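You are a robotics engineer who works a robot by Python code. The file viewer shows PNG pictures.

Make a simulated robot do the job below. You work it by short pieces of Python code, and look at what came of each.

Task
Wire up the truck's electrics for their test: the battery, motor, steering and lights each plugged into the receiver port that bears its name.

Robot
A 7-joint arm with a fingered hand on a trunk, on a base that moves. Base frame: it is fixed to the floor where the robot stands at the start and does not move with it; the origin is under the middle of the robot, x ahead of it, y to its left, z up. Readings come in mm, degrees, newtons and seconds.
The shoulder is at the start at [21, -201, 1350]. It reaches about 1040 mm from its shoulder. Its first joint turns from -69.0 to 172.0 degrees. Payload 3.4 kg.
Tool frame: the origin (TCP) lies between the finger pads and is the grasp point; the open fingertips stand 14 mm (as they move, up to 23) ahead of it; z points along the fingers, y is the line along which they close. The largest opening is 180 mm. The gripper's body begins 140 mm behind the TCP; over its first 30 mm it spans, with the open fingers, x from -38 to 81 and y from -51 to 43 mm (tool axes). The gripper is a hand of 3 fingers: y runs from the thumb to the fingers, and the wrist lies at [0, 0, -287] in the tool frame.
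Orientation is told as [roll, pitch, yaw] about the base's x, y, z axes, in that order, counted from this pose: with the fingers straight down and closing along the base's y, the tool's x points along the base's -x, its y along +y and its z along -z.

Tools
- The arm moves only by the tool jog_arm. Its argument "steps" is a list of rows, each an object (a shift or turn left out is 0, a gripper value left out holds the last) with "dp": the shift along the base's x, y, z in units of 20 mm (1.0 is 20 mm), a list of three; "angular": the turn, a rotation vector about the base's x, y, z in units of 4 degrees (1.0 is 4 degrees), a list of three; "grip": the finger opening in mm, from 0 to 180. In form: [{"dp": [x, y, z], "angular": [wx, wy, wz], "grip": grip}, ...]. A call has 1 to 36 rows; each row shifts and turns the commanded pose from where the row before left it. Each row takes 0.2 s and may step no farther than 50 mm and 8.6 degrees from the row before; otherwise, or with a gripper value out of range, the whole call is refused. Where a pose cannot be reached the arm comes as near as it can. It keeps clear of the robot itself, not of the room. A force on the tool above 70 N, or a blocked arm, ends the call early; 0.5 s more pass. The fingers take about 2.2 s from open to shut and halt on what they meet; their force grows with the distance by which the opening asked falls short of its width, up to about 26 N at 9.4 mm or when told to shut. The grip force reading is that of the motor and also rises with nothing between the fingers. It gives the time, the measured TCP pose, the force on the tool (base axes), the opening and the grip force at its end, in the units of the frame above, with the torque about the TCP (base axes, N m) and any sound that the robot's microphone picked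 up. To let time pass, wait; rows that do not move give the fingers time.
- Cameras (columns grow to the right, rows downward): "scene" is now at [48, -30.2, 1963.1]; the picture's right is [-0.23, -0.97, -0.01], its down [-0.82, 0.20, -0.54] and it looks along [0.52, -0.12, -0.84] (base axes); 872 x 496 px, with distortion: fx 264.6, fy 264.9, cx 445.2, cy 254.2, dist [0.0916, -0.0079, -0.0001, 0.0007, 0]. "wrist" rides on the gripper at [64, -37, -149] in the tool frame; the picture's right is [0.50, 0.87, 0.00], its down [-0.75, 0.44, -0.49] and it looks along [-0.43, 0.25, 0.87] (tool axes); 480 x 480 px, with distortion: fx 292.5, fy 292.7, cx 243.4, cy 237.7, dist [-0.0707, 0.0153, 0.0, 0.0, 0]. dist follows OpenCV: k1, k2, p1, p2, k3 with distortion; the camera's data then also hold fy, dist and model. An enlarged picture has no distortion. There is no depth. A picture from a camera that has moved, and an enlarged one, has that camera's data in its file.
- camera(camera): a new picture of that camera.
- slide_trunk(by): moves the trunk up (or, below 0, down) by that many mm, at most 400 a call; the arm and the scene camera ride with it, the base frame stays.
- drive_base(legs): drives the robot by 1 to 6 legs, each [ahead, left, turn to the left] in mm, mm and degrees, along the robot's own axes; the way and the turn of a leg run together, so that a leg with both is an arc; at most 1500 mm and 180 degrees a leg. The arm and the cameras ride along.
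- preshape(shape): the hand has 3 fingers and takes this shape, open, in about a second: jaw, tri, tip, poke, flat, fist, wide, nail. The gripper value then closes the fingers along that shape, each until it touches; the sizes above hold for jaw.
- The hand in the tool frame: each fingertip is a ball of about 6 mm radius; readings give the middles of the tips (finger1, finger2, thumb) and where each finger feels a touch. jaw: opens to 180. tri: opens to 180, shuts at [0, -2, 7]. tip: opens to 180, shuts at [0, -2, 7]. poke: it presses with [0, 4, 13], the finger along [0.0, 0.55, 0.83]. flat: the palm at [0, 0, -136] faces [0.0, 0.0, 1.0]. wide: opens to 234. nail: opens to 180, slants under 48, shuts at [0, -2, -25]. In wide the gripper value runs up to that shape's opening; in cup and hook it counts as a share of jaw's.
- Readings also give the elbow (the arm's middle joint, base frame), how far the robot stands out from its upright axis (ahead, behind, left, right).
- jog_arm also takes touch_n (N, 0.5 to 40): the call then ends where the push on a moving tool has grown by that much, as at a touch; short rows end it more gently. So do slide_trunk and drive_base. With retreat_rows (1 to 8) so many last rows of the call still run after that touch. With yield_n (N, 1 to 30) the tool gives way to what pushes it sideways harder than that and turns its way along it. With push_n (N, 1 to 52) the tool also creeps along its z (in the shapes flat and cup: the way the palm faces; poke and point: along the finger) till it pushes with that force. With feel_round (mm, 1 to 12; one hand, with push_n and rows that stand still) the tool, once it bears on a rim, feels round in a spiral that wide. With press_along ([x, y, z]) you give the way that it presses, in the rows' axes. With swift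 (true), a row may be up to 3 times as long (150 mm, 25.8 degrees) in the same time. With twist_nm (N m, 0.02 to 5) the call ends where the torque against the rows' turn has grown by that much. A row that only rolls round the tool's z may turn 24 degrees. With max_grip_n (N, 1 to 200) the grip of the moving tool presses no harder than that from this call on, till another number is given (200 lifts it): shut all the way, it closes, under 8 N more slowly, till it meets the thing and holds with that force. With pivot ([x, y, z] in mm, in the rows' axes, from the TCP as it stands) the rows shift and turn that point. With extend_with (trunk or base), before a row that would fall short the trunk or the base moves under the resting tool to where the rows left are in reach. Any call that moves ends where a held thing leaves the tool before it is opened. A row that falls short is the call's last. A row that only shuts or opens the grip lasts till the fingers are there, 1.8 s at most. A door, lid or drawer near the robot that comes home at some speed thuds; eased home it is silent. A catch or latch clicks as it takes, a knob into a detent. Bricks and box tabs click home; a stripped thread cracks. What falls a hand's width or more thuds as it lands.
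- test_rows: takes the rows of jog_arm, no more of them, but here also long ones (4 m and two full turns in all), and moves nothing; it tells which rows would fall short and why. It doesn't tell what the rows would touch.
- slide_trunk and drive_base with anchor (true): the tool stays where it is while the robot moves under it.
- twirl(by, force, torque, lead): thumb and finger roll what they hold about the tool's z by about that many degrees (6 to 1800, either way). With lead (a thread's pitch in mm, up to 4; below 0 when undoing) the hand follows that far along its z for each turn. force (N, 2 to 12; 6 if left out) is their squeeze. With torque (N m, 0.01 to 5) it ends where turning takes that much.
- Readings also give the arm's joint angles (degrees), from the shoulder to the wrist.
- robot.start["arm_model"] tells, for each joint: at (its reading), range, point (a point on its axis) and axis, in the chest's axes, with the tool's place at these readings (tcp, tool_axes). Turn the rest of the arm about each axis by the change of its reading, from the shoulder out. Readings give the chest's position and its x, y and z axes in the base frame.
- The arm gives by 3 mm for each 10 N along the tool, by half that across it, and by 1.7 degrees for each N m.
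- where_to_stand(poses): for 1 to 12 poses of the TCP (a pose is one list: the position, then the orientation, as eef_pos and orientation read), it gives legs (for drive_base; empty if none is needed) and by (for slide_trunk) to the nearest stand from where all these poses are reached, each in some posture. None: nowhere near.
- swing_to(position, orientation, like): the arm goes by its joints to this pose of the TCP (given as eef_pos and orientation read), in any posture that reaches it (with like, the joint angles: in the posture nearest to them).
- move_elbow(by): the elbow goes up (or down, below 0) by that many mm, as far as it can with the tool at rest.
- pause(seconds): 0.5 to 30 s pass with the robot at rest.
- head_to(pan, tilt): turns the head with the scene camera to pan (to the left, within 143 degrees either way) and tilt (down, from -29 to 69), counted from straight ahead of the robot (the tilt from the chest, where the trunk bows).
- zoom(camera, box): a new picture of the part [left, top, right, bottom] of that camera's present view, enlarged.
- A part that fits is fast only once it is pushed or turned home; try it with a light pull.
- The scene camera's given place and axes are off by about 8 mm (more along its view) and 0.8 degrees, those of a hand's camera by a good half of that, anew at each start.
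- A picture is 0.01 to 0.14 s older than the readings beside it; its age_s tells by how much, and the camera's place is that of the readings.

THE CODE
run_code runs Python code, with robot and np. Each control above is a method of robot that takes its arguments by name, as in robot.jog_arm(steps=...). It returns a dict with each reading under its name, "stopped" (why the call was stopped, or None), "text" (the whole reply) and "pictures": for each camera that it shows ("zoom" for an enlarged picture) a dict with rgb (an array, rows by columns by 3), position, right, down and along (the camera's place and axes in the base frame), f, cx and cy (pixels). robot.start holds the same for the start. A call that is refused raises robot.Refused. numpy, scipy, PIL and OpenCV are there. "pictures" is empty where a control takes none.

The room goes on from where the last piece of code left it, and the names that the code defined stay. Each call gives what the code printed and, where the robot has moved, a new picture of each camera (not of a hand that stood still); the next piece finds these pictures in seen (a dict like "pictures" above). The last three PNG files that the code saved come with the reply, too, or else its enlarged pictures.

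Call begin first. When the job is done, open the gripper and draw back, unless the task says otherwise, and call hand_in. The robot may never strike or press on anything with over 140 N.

Request:
begin()

```text
The code runs in /workdir/runs/start0.
time_s: 0.0
eef_pos: [287.7, -570.6, 1171.7]
orientation: [-0.1, 0.0, -0.1]
ft_force: [0.1, 0.0, 0.2]
torque: [0.01, -0.02, -0.03]
width: 179.9
grasp_force: 0.0
shape: jaw
fingertips: [[82.9, 48.2, 6.7], [-83.6, 48.5, 6.0], [0.0, -95.8, 7.1]]
joint angles: [69.1, 110.8, -55.5, 124.5, 104.0, -97.8, -73.2]
elbow: [-76.7, -569.1, 1405.8]
trunk travel left (down, up): [-455.0, 87.0]
robot x, y, heading: [-2.6, 0.0, 0.2]
stands out: [381.0, 258.0, 240.0, 675.0]
chest position: [1.3, -8.7, 1349.6]
chest axes: [[1.0, 0.0, -0.0047], [0.0, 1.0, 0.0063], [0.0047, -0.0063, 1.0]]
head pan, tilt: [-13.6, 57.3]
at 0 s; pictures: scene, wrist
```

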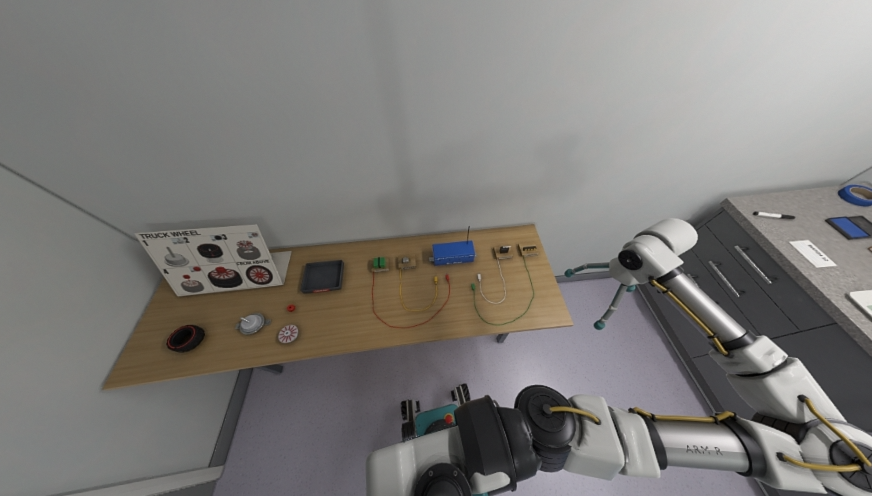

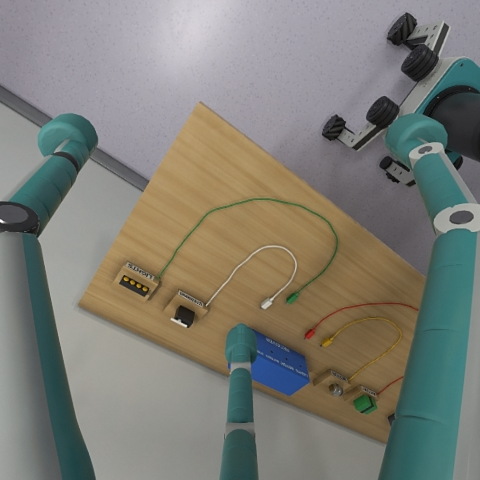

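```python
print(robot.start.keys())
print(robot.start['arm_model'])
for k,v in robot.start['pictures'].items():
    print(k,{a:b for a,b in v.items() if a!='rgb'})
r=robot.zoom(camera='scene',box=[355,215,555,345])
r=robot.zoom(camera='scene',box=[415,225,495,305])
r=robot.zoom(camera='wrist',box=[230,290,350,410])
print(r['text'])
print({a:b for a,b in r['pictures']['zoom'].items() if a!='rgb'})
```

```text
dict_keys(['stopped', 'text', 'time_s', 'eef_pos', 'orientation', 'ft_force', 'torque', 'width', 'grasp_force', 'shape', 'fingertips', 'joint angles', 'elbow', 'trunk travel left (down, up)', 'robot x, y, heading', 'stands out', 'chest position', 'chest axes', 'head pan, tilt', 'pictures', 'arm_model'])
{'at': [69.14, 110.77, -55.55, 124.48, 104.03, -97.84, -73.19], 'range': [[-66.0, 170.0], [-23.0, 147.0], [-147.0, 147.0], [2.0, 144.0], [-164.0, 164.0], [-115.0, 115.0], [-172.0, 172.0]], 'point': [[19.2, -117.5, 1.3], [19.2, -192.4, 1.8], [-19.1, -300.2, 17.0], [-78.8, -561.2, 60.8], [36.9, -558.4, 84.5], [285.0, -552.1, 118.5], [285.3, -552.8, 63.5]], 'axis': [[0.0, -1.0, 0.0063], [-0.3556, -0.0059, -0.9346], [-0.3315, -0.9342, 0.132], [-0.2012, 0.2067, 0.9575], [0.9475, 0.289, 0.1367], [0.2899, -0.957, 0.0143], [0.0045, -0.0136, -0.9999]], 'slides': [False, False, False, False, False, False, False], 'tcp': [286.3, -556.0, -168.7], 'tool_axes': [[-1.0, -0.0007, -0.0045], [-0.0006, 0.9999, -0.0136], [0.0045, -0.0136, -0.9999]]}
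scene {'position': array([  48. ,  -30.2, 1963.1]), 'right': array([-0.2349, -0.972 , -0.006 ]), 'down': array([-0.8185,  0.2012, -0.5381]), 'along': array([ 0.5242, -0.1215, -0.8429]), 'f': 264.6, 'cx': 445.2, 'cy': 254.2, 'fy': 264.9, 'dist': array([ 0.0916, -0.0079, -0.0001,  0.0007,  0.    ]), 'model': 'radial', 'age_s': 0.048}
wrist {'position': array([ 224.5, -607.4, 1320.1]), 'right': array([-5.012e-01,  8.654e-01, -1.000e-04]), 'down': array([0.7539, 0.4367, 0.4909]), 'along': array([ 0.4249,  0.2459, -0.8712]), 'f': 292.5, 'cx': 243.4, 'cy': 237.7, 'fy': 292.7, 'dist': array([-0.0707,  0.0153,  0.    ,  0.    ,  0.    ]), 'model': 'radial', 'age_s': 0.02}
3.83 times; it has an f, cx and cy of its own
{'position': array([ 224.5, -607.4, 1320.1]), 'right': array([-5.012e-01,  8.654e-01, -1.000e-04]), 'down': array([0.7539, 0.4367, 0.4909]), 'along': array([ 0.4249,  0.2459, -0.8712]), 'f': 1119.0, 'cx': 55.6, 'cy': -200.6, 'age_s': 0.02}
at 0 s; pictures: 002_zoom.png, 003_zoom.png, 004_zoom.png
```

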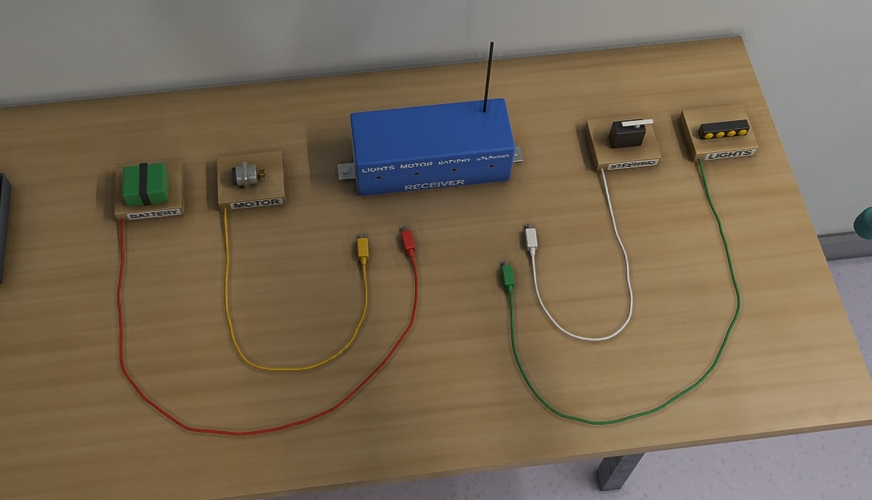

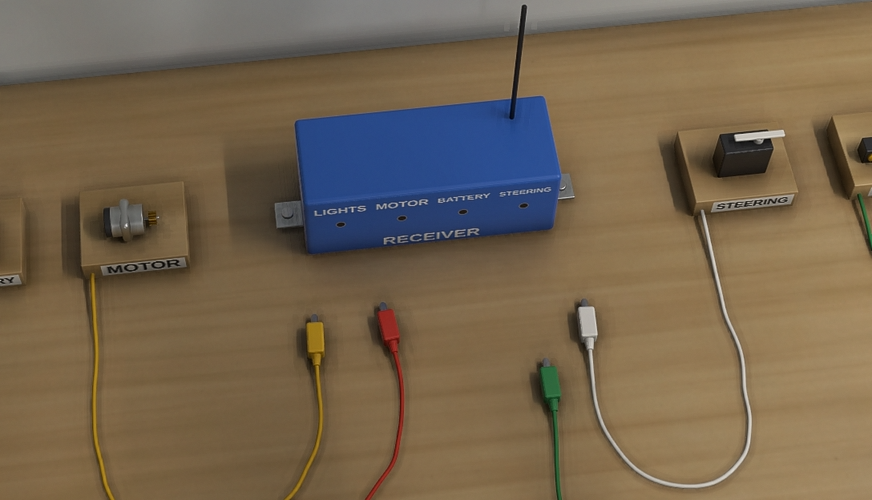

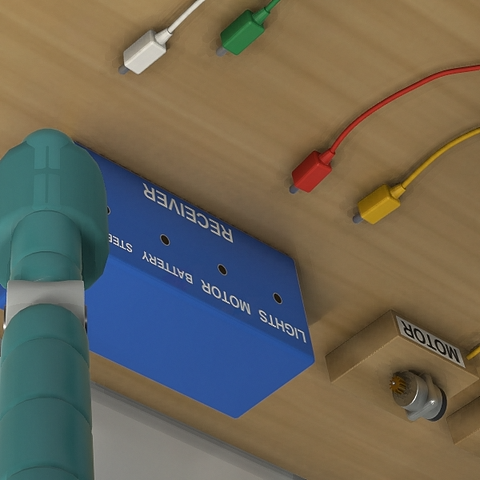

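```python
import cv2, json
from PIL import Image
from scipy.spatial.transform import Rotation as Rot
np.set_printoptions(precision=2,suppress=True,linewidth=160)
R0=np.diag([-1.,1.,-1.])
def ori2R(o): return Rot.from_euler('xyz',o,degrees=True).as_matrix()@R0
def R2ori(R): return Rot.from_matrix(R@R0.T).as_euler('xyz',degrees=True)
def ray(p,u,v):
    if 'dist' in p:
        K=np.array([[p['f'],0,p['cx']],[0,p.get('fy',p['f']),p['cy']],[0,0,1.]])
        x,y=cv2.undistortPointsIter(np.array([[[u,v]]],float),K,np.array(p['dist'],float),None,None,(3,100,1e-10))[0,0] if hasattr(cv2,'undistortPointsIter') else cv2.undistortPoints(np.array([[[u,v]]],float),K,np.array(p['dist'],float))[0,0]
    else:
        x,y=(u-p['cx'])/p['f'],(v-p['cy'])/p['f']
    d=x*np.array(p['right'])+y*np.array(p['down'])+np.array(p['along'])
    return np.array(p['position'],float),d/np.linalg.norm(d)
def proj(p,X):
    X=np.atleast_2d(X)-p['position']
    c=np.stack([X@p['right'],X@p['down'],X@p['along']],1)
    x,y=c[:,0]/c[:,2],c[:,1]/c[:,2]
    if 'dist' in p:
        k1,k2,p1,p2,k3=p['dist']; r2=x*x+y*y; s=1+k1*r2+k2*r2**2+k3*r2**3
        x,y=x*s+2*p1*x*y+p2*(r2+2*x*x), y*s+p1*(r2+2*y*y)+2*p2*x*y
    return np.stack([p['f']*x+p['cx'],p.get('fy',p['f'])*y+p['cy']],1).squeeze()
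def tri(rays):
    A=np.zeros((3,3));b=np.zeros(3)
    for o,d in rays:
        M=np.eye(3)-np.outer(d,d);A+=M;b+=M@o
    X=np.linalg.solve(A,b)
    return X,[round(float(np.linalg.norm(np.cross(X-o,d))),2) for o,d in rays]
def onz(p,u,v,z):
    o,d=ray(p,u,v);return o+d*(z-o[2])/d[2]
zs=robot.zoom(camera='scene',box=[415,225,495,305])['pictures']['zoom']
zw=r['pictures']['zoom']
print({a:b for a,b in zs.items() if a!='rgb'})
for n,a,b in [('L',(341,224),(277,298)),('M',(402,218),(222,269)),('B',(463,212),(165,240)),('yel',(315,335),(378,204)),('red',(388,323),(311,171)),('wh',(587,320),(144,52)),('gr',(550,381),(241,33)),('cornerTL',(302,201),(314,359)),('cornerBL',(308,254),(295,260)),('backTL',(296,121),(236,417))]:
    print(n,tri([ray(zs,*a),ray(zw,*b)]))
```

```text
{'position': array([  48. ,  -30.2, 1963.1]), 'right': array([-0.23, -0.97, -0.01]), 'down': array([-0.82,  0.2 , -0.54]), 'along': array([ 0.52, -0.12, -0.84]), 'f': 1661.4, 'cx': 374.7, 'cy': 182.6, 'age_s': 0.048}
L (array([ 713.76, -156.63,  839.53]), [1.48, 1.48])
M (array([ 707.46, -204.68,  840.06]), [1.38, 1.38])
B (array([ 700.71, -252.75,  841.67]), [1.1, 1.1])
yel (array([ 641.35, -118.25,  801.05]), [2.48, 2.48])
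red (array([ 637.93, -176.28,  801.61]), [2.31, 2.31])
wh (array([ 602.13, -328.11,  805.68]), [1.55, 1.55])
gr (array([ 559.9 , -285.26,  804.72]), [0.61, 0.61])
cornerTL (array([ 722.51, -128.17,  869.12]), [2.55, 2.55])
cornerBL (array([ 717.96, -129.16,  796.43]), [1.56, 1.56])
backTL (array([ 795.64, -139.14,  871.86]), [2.42, 2.42])
at 0 s; pictures: 005_zoom.png
```

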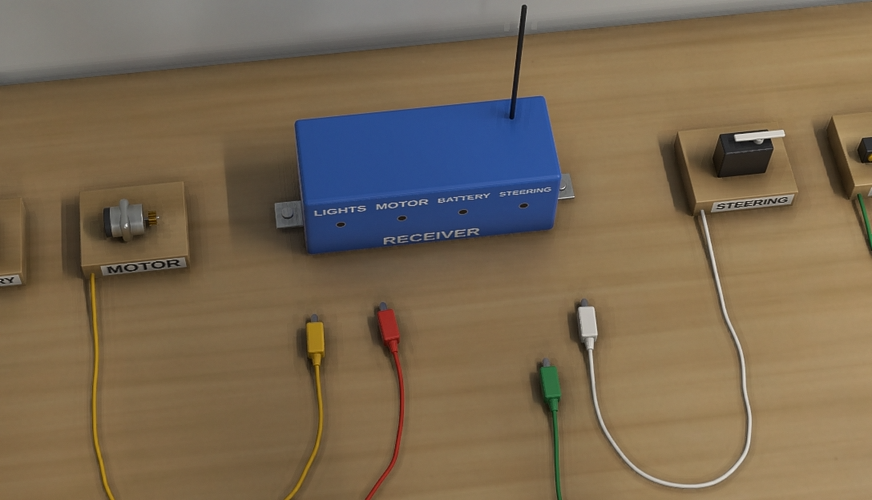

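```python
def show(r,keys=('time_s','eef_pos','orientation','ft_force','torque','width','grasp_force','fingertips','stopped')):
    print({k:(np.array(r[k]).tolist() if r.get(k) is not None else None) for k in keys})
for sh in ['tip','nail','tri','jaw']:
    r=robot.preshape(shape=sh); print(sh); 
    for g in [60,40,25,14,8]:
        r=robot.jog_arm(steps=[{'grip':g}]); show(r,('width','grasp_force','fingertips'))
    if sh in('tip','nail'):
        Image.fromarray(r['pictures']['wrist']['rgb']).save(f'{sh}.png')
print(r['text'])
```

```text
tip
{'width': 60.6, 'grasp_force': 0.2, 'fingertips': [[32.2, 17.2, 6.7], [-31.7, 18.1, 7.1], [0.9, -35.9, 6.7]]}
{'width': 40.8, 'grasp_force': 0.0, 'fingertips': [[21.9, 13.8, 6.7], [-22.7, 13.3, 6.8], [0.2, -25.6, 6.9]]}
{'width': 23.1, 'grasp_force': 0.0, 'fingertips': [[15.5, 9.2, 6.7], [-15.9, 9.5, 7.1], [0.2, -18.3, 7.7]]}
{'width': 14.2, 'grasp_force': 0.2, 'fingertips': [[11.9, 5.9, 7.2], [-11.0, 6.6, 6.5], [-0.5, -13.4, 7.3]]}
{'width': 7.3, 'grasp_force': 0.0, 'fingertips': [[7.9, 5.1, 6.6], [-8.1, 5.1, 6.8], [-0.4, -10.0, 7.3]]}
Traceback (most recent call last):
  File "code3", line 9, in <module>
    Image.fromarray(r['pictures']['wrist']['rgb']).save(f'{sh}.png')
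                    ~~~~~~~~~~~~~^^^^^^^^^
KeyError: 'wrist'
at 9 s; pictures: scene, wrist
```

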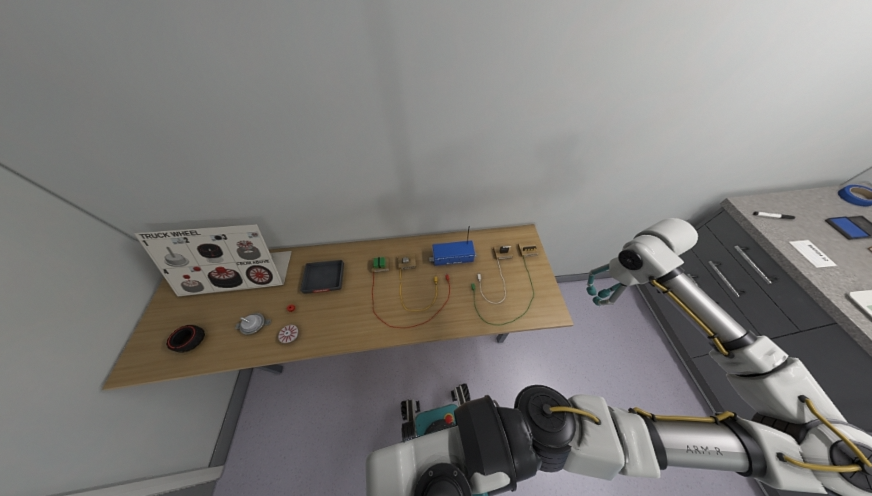

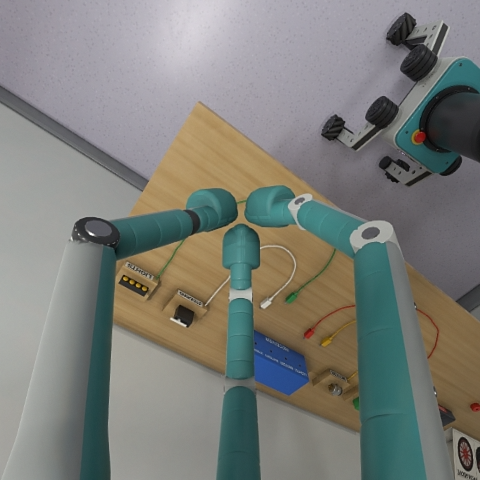

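```python
def cam(c): return robot.camera(camera=c)['pictures'][c]
robot.zoom(camera='scene',box=[560,205,700,335])
for sh in ['nail','jaw']:
    r=robot.preshape(shape=sh); print(sh); 
    for g in [60,40,25,14,8]:
        r=robot.jog_arm(steps=[{'grip':g}]); show(r,('width','grasp_force','fingertips'))
        if g==14:
            a=cam('wrist')['rgb']; b=robot.zoom(camera='scene',box=[570,225,670,325])['pictures']['zoom']['rgb']
            b=cv2.resize(b,(int(b.shape[1]*480/b.shape[0]),480))
            Image.fromarray(np.hstack([a,b])).save(f'{sh}.png')
print(r['text'])
```

```text
nail
{'width': 60.3, 'grasp_force': 0.0, 'fingertips': [[30.0, 16.9, -9.2], [-29.9, 18.1, -9.3], [-0.2, -35.4, -8.8]]}
{'width': 40.0, 'grasp_force': 0.1, 'fingertips': [[22.9, 13.5, -23.6], [-22.6, 13.9, -23.6], [-0.3, -26.8, -23.9]]}
{'width': 25.6, 'grasp_force': 0.2, 'fingertips': [[16.4, 8.9, -24.5], [-16.2, 9.1, -24.6], [-0.2, -19.3, -25.9]]}
{'width': 13.2, 'grasp_force': 0.0, 'fingertips': [[11.7, 7.2, -25.1], [-10.9, 6.3, -25.1], [0.0, -12.1, -24.7]]}
{'width': 7.3, 'grasp_force': 0.0, 'fingertips': [[9.2, 5.1, -26.0], [-8.9, 4.3, -25.3], [0.0, -9.1, -25.2]]}
jaw
{'width': 59.6, 'grasp_force': 0.0, 'fingertips': [[31.1, 17.8, 6.7], [-30.5, 18.3, 7.3], [0.0, -36.1, 6.6]]}
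{'width': 40.2, 'grasp_force': 0.1, 'fingertips': [[23.1, 13.6, 7.2], [-22.2, 13.0, 7.3], [0.1, -26.6, 7.1]]}
{'width': 24.4, 'grasp_force': 0.0, 'fingertips': [[16.0, 9.4, 7.2], [-16.9, 9.7, 7.1], [-0.4, -18.9, 7.8]]}
{'width': 13.0, 'grasp_force': 0.0, 'fingertips': [[10.0, 7.3, 7.1], [-11.0, 7.3, 7.2], [0.5, -13.5, 7.2]]}
{'width': 7.1, 'grasp_force': 0.1, 'fingertips': [[7.4, 4.3, 6.7], [-8.6, 4.6, 6.9], [0.1, -8.9, 7.6]]}
time_s: 23.7
eef_pos: [286.1, -570.2, 1172.2]
orientation: [0.0, 0.1, -0.1]
ft_force: [-0.7, 0.5, -0.7]
mean force: [-0.26, -0.12, -0.18]
torque: [-0.01, -0.01, 0.01]
width: 7.1
grasp_force: 0.1
shape: jaw
fingertips: [[7.4, 4.3, 6.7], [-8.6, 4.6, 6.9], [0.1, -8.9, 7.6]]
joint angles: [69.2, 110.8, -55.3, 124.6, 104.2, -98.0, -73.0]
elbow: [-77.6, -567.9, 1406.8]
joints allow a turn about the tool's z of: [250.0, -100.0]
trunk travel left (down, up): [-455.0, 87.0]
robot x, y, heading: [-2.6, 0.0, 0.2]
stands out: [346.0, 258.0, 240.0, 651.0]
chest position: [1.3, -8.7, 1349.6]
chest axes: [[1.0, 0.0, -0.0047], [0.0, 1.0, 0.0063], [0.0047, -0.0063, 1.0]]
head pan, tilt: [-13.6, 57.3]
at 24 s; pictures: scene, wrist, nail.png, jaw.png
```

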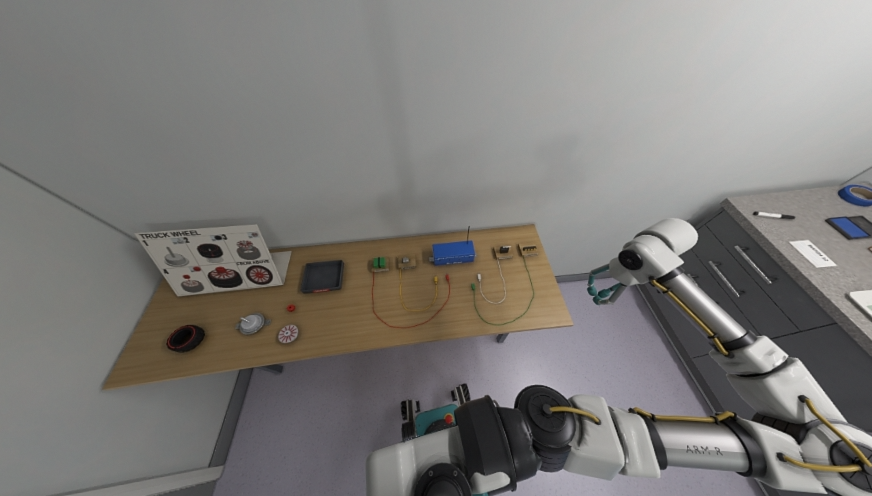

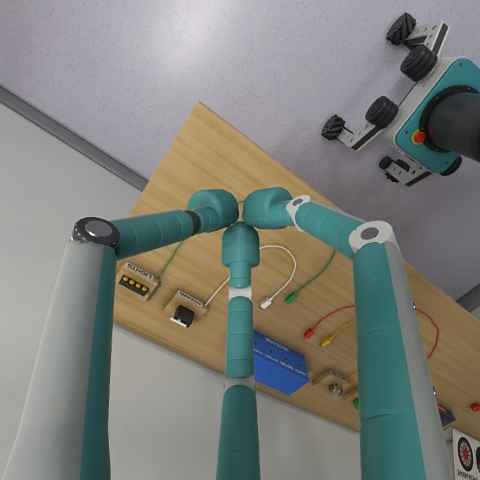

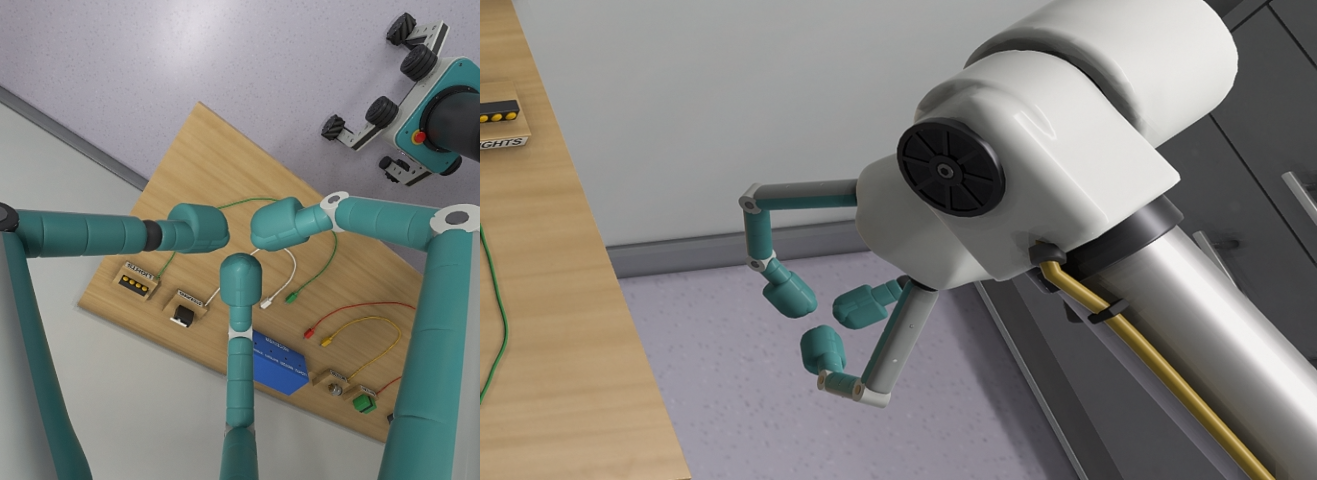

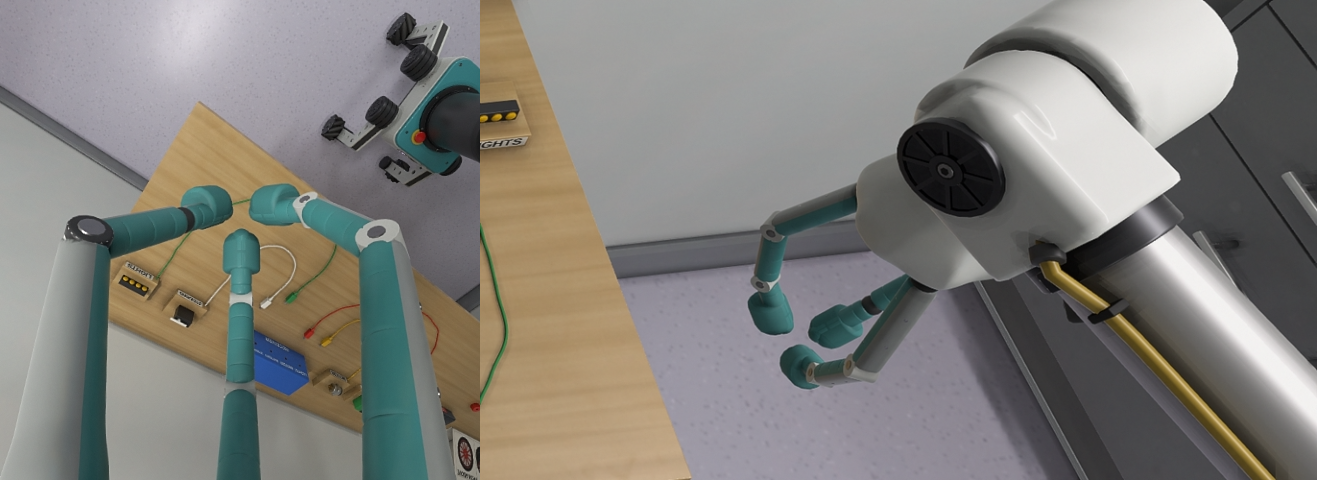

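```python
state={'r':r}
def cur(): 
    r=state['r']; return np.array(r['eef_pos'],float),ori2R(r['orientation'])
def jog(steps,**k):
    r=robot.jog_arm(steps=steps,**k); state['r']=r; return r
def rows_to(p,R=None,step=25,astep=5,grip=None,p0=None,Ra=None):
    c,Rc=cur()
    if p0 is not None: c=p0
    if Ra is not None: Rc=Ra
    d=np.array(p,float)-c
    w=np.zeros(3) if R is None else Rot.from_matrix(R@Rc.T).as_rotvec(degrees=True)
    n=int(max(1,np.ceil(np.linalg.norm(d)/step),np.ceil(np.linalg.norm(w)/astep)))
    row={'dp':(d/n/20).tolist(),'angular':(w/n/4).tolist()}
    if grip is not None: row['grip']=grip
    return [dict(row) for _ in range(n)]
def goto(p,R=None,step=25,astep=5,grip=None,**k):
    rows=rows_to(p,R,step,astep,grip)
    for i in range(0,len(rows),36):
        r=jog(rows[i:i+36],**k)
        if r['stopped']: print('STOP',r['stopped']); break
    return r
def zoomat(c,X,half,p=None):
    p=p or cam(c)
    u,v=proj(p,np.array(X,float))
    H,W=p['rgb'].shape[:2]
    hx=half*W/H
    u=min(max(u,hx),W-hx); v=min(max(v,half),H-half)
    return robot.zoom(camera=c,box=[int(round(u-hx)),int(round(v-half)),int(round(u+hx)),int(round(v+half))])['pictures']['zoom']
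print(robot.test_rows(steps=rows_to([560,-260,1000],ori2R([0,0,0])))['text'])
r=goto([560,-260,1000],ori2R([0,0,0]),grip=150)
print(r['text'])
```

```text
every row is in reach
fingertips at the last pose, as now bent (base frame): [[554.0, -256.0, 993.0], [569.0, -256.0, 993.0], [561.0, -269.0, 993.0]]
time_s: 27.9
eef_pos: [560.4, -258.3, 999.2]
orientation: [0.0, 0.1, -0.1]
ft_force: [-0.4, -0.9, -1.0]
torque: [-0.02, 0.0, 0.02]
width: 151.7
grasp_force: 0.1
shape: jaw
fingertips: [[71.5, 41.3, 8.0], [-69.9, 39.8, 7.8], [-0.1, -81.4, 8.8]]
joint angles: [65.1, 50.4, -66.1, 108.4, 76.0, -98.8, -36.4]
elbow: [270.4, -476.0, 1242.1]
joints allow a turn about the tool's z of: [210.0, -130.0]
trunk travel left (down, up): [-455.0, 87.0]
robot x, y, heading: [-2.4, 0.0, 0.2]
stands out: [645.0, 256.0, 240.0, 566.0]
chest position: [6.3, -6.4, 1346.5]
chest axes: [[1.0, 0.0, -0.0069], [0.0, 1.0, 0.0044], [0.0069, -0.0044, 1.0]]
head pan, tilt: [-13.6, 57.3]
at 28 s; pictures: scene, wrist
```

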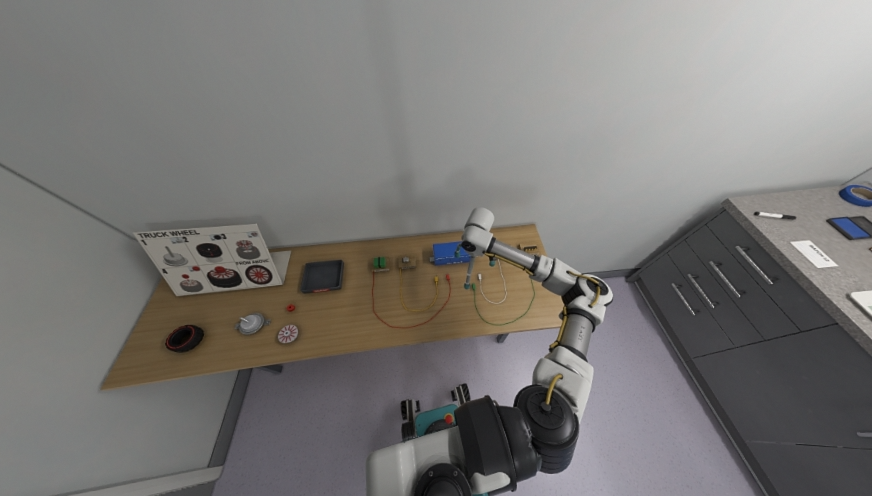

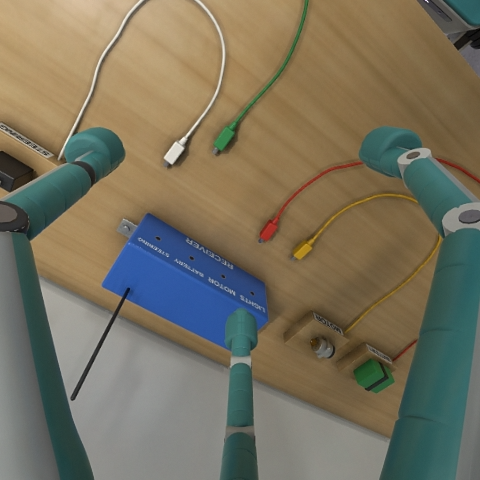

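```python
views=[]
ports0={'L':np.array([713.8,-156.6,840]),'M':np.array([707.5,-204.7,840]),'B':np.array([700.7,-252.8,840]),'S':np.array([694,-301,840])}
plugs0={'Y':np.array([641,-118,801.]),'R':np.array([638,-176,801.]),'W':np.array([602,-328,803.]),'G':np.array([560,-285,803.])}
def grab(names,half=40):
    p=cam('wrist'); out={'pose':cur(),'full':p}
    for n in names:
        X={**ports0,**plugs0}[n]
        u,v=proj(p,X)
        if 10<u<470 and 10<v<470: out[n]=zoomat('wrist',X,half,p)
    views.append(out); return out
def sheet(v,names,fn,cols=4):
    ims=[v[n]['rgb'] for n in names if n in v]
    while len(ims)%cols: ims.append(np.zeros_like(ims[0]))
    Image.fromarray(np.vstack([np.hstack(ims[i:i+cols]) for i in range(0,len(ims),cols)])).save(fn)
v=grab('LMBSYRWG'); sheet(v,'LMBSYRWG','v0.png')
r=goto([560,-290,880],ori2R([0,0,0])); show(r)
v=grab('LMBSYRWG'); sheet(v,'LMBSYRWG','v1.png')
```

```text
{'time_s': 29.5, 'eef_pos': [562.0, -290.1, 879.5], 'orientation': [0.0, -0.1, -0.1], 'ft_force': [0.3, 0.5, -0.3], 'torque': [-0.02, 0.0, 0.01], 'width': 151.7, 'grasp_force': 0.0, 'fingertips': [[71.5, 41.3, 8.0], [-69.9, 39.8, 7.8], [-0.1, -81.4, 8.8]], 'stopped': None}
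at 29 s; pictures: scene, wrist, v0.png, v1.png
```

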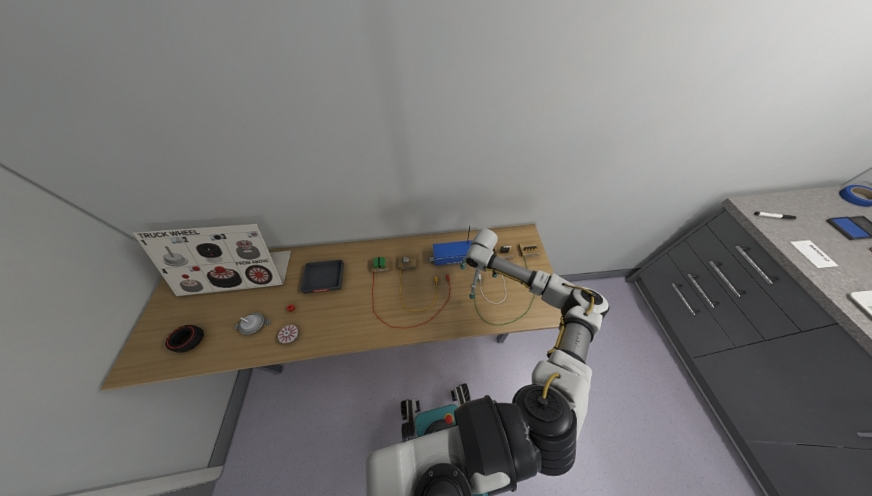

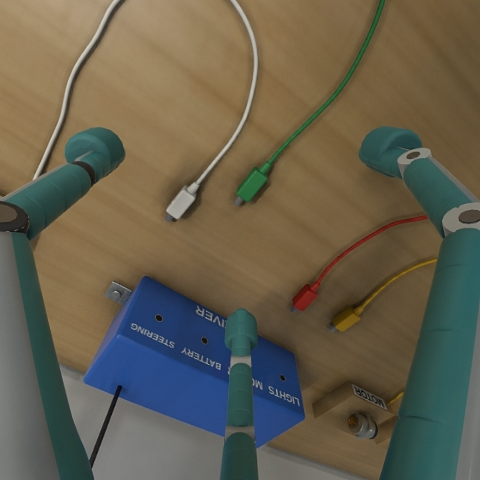

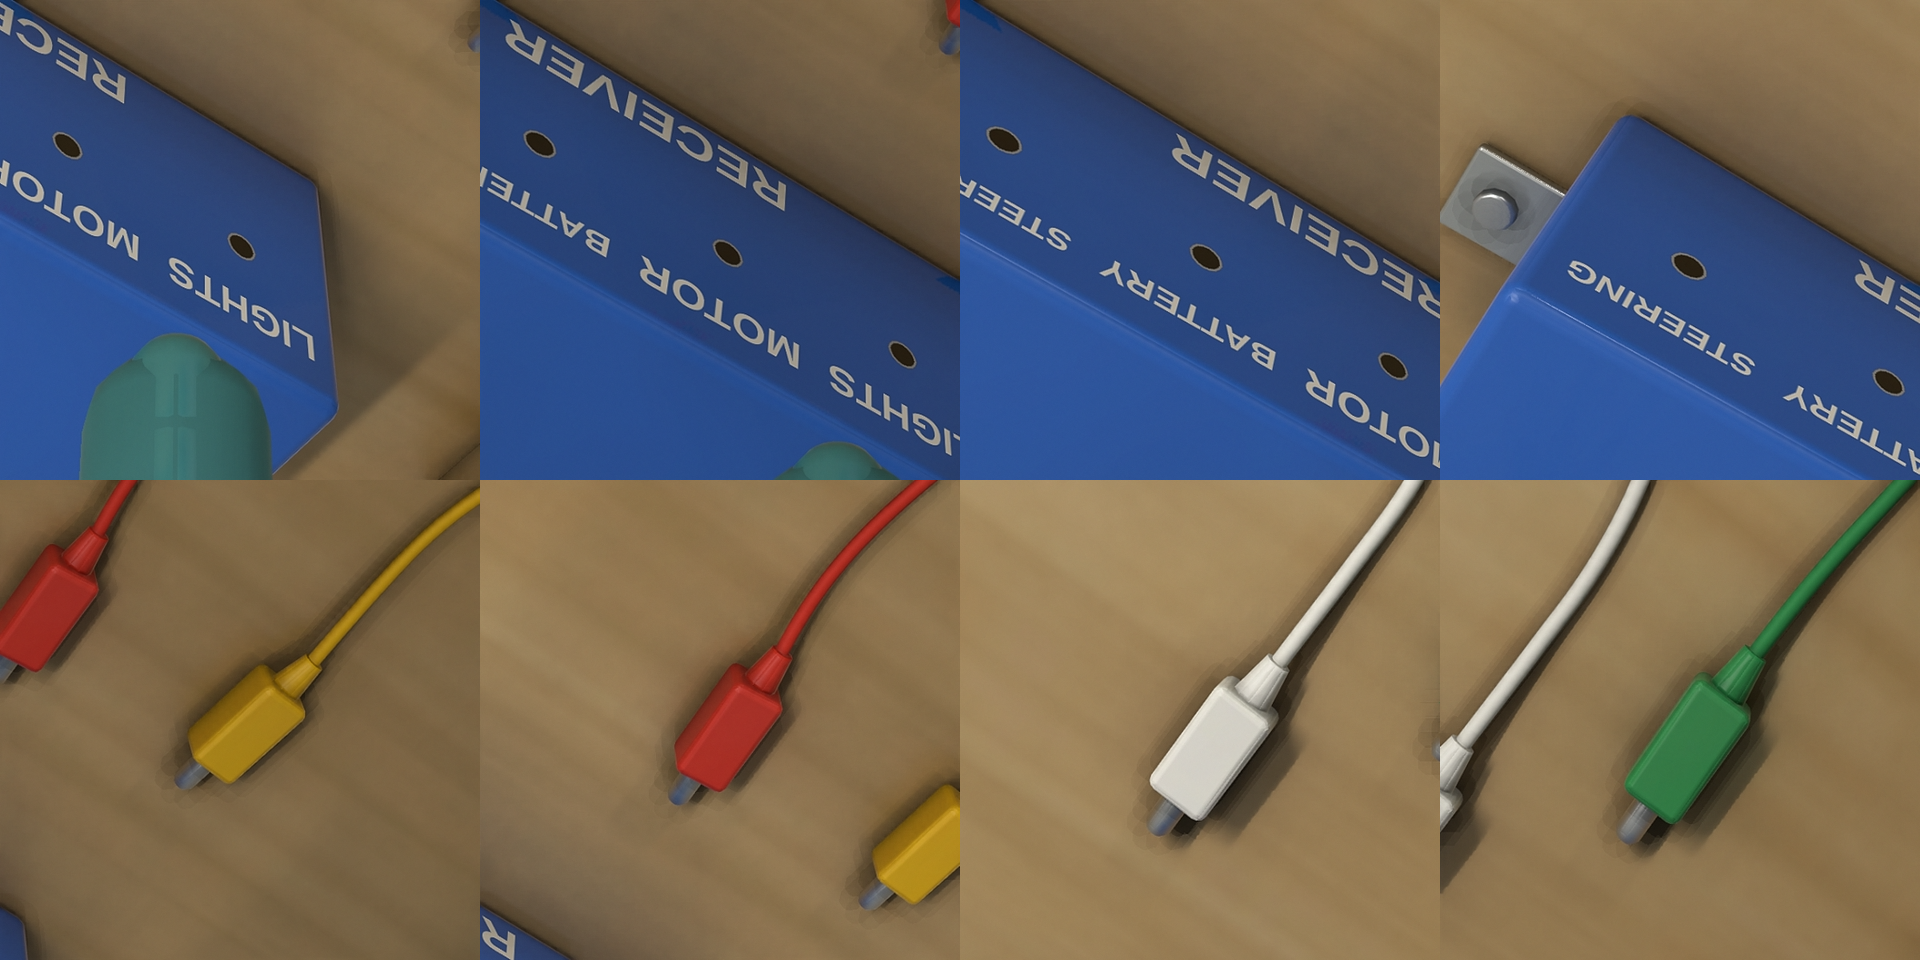

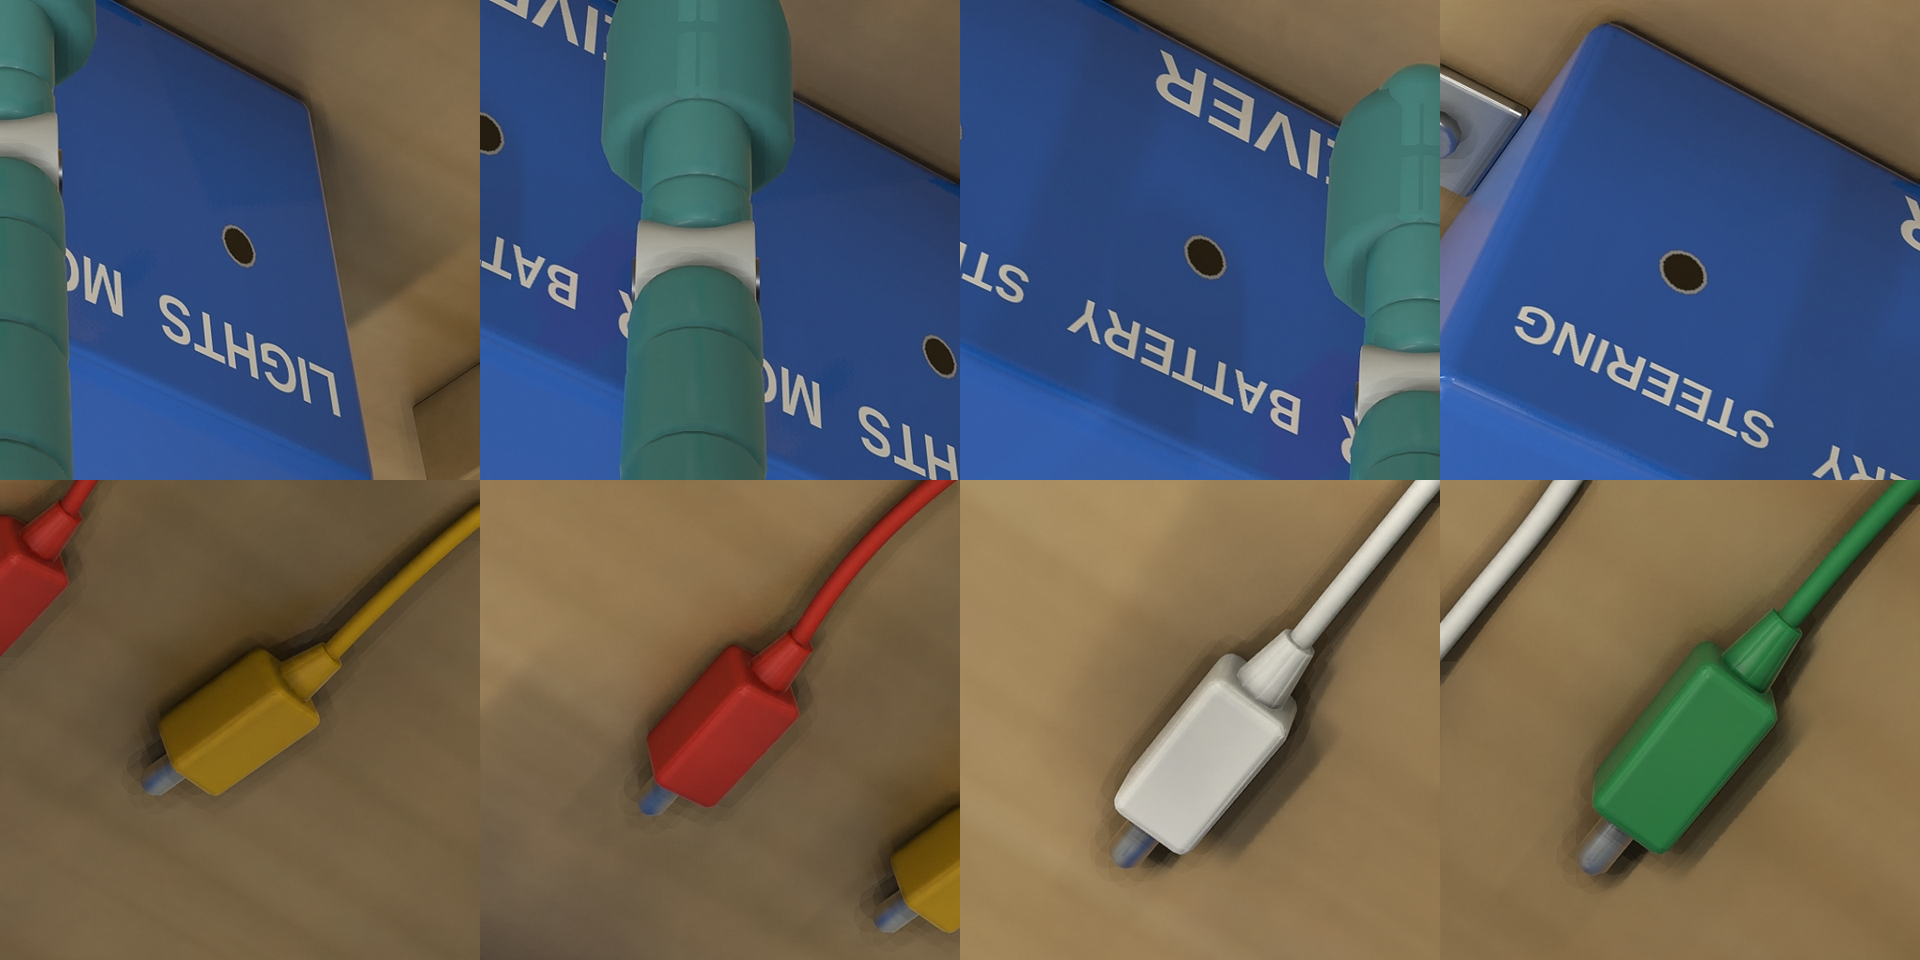

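```python
poses=[([560,-200,890],[0,0,-30]),([580,-230,900],[0,-35,-30]),([570,-300,880],[0,-35,20]),([570,-170,890],[0,-20,-70])]
for i,(p,o) in enumerate(poses):
    t=robot.test_rows(steps=rows_to(p,ori2R(o)))['text']
    if 'every row' not in t: print(t); continue
    r=goto(p,ori2R(o)); robot.pause(seconds=0.5); state['r']=robot.pause(seconds=0.5); show(state['r'],('eef_pos','orientation','joint angles','ft_force'))
    v=grab('LMBSYRWG'); sheet(v,'LMBSYRWG',f'v{len(views)-1}.png')
```

```text
{'eef_pos': [559.1, -201.8, 892.2], 'orientation': [-0.3, -0.1, -29.4], 'joint angles': [54.6, 41.9, -68.2, 103.2, 63.8, -92.8, -5.0], 'ft_force': [-0.4, -0.4, 0.0]}
{'eef_pos': [579.3, -229.6, 898.6], 'orientation': [0.5, -34.9, -30.3], 'joint angles': [48.1, 45.6, -81.1, 116.6, 19.8, -90.8, 12.6], 'ft_force': [-0.1, 0.0, 0.1]}
{'eef_pos': [569.2, -298.8, 878.5], 'orientation': [0.0, -34.9, 19.7], 'joint angles': [49.8, 71.0, -86.9, 116.6, 31.2, -38.6, -39.2], 'ft_force': [0.1, -0.2, -0.7]}
{'eef_pos': [571.0, -169.1, 890.9], 'orientation': [-0.2, -20.0, -69.4], 'joint angles': [51.9, 28.5, -71.5, 100.6, 42.3, -108.2, 42.0], 'ft_force': [0.2, 0.7, 0.1]}
at 46 s; pictures: scene, wrist, v3.png, v4.png, v5.png
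```

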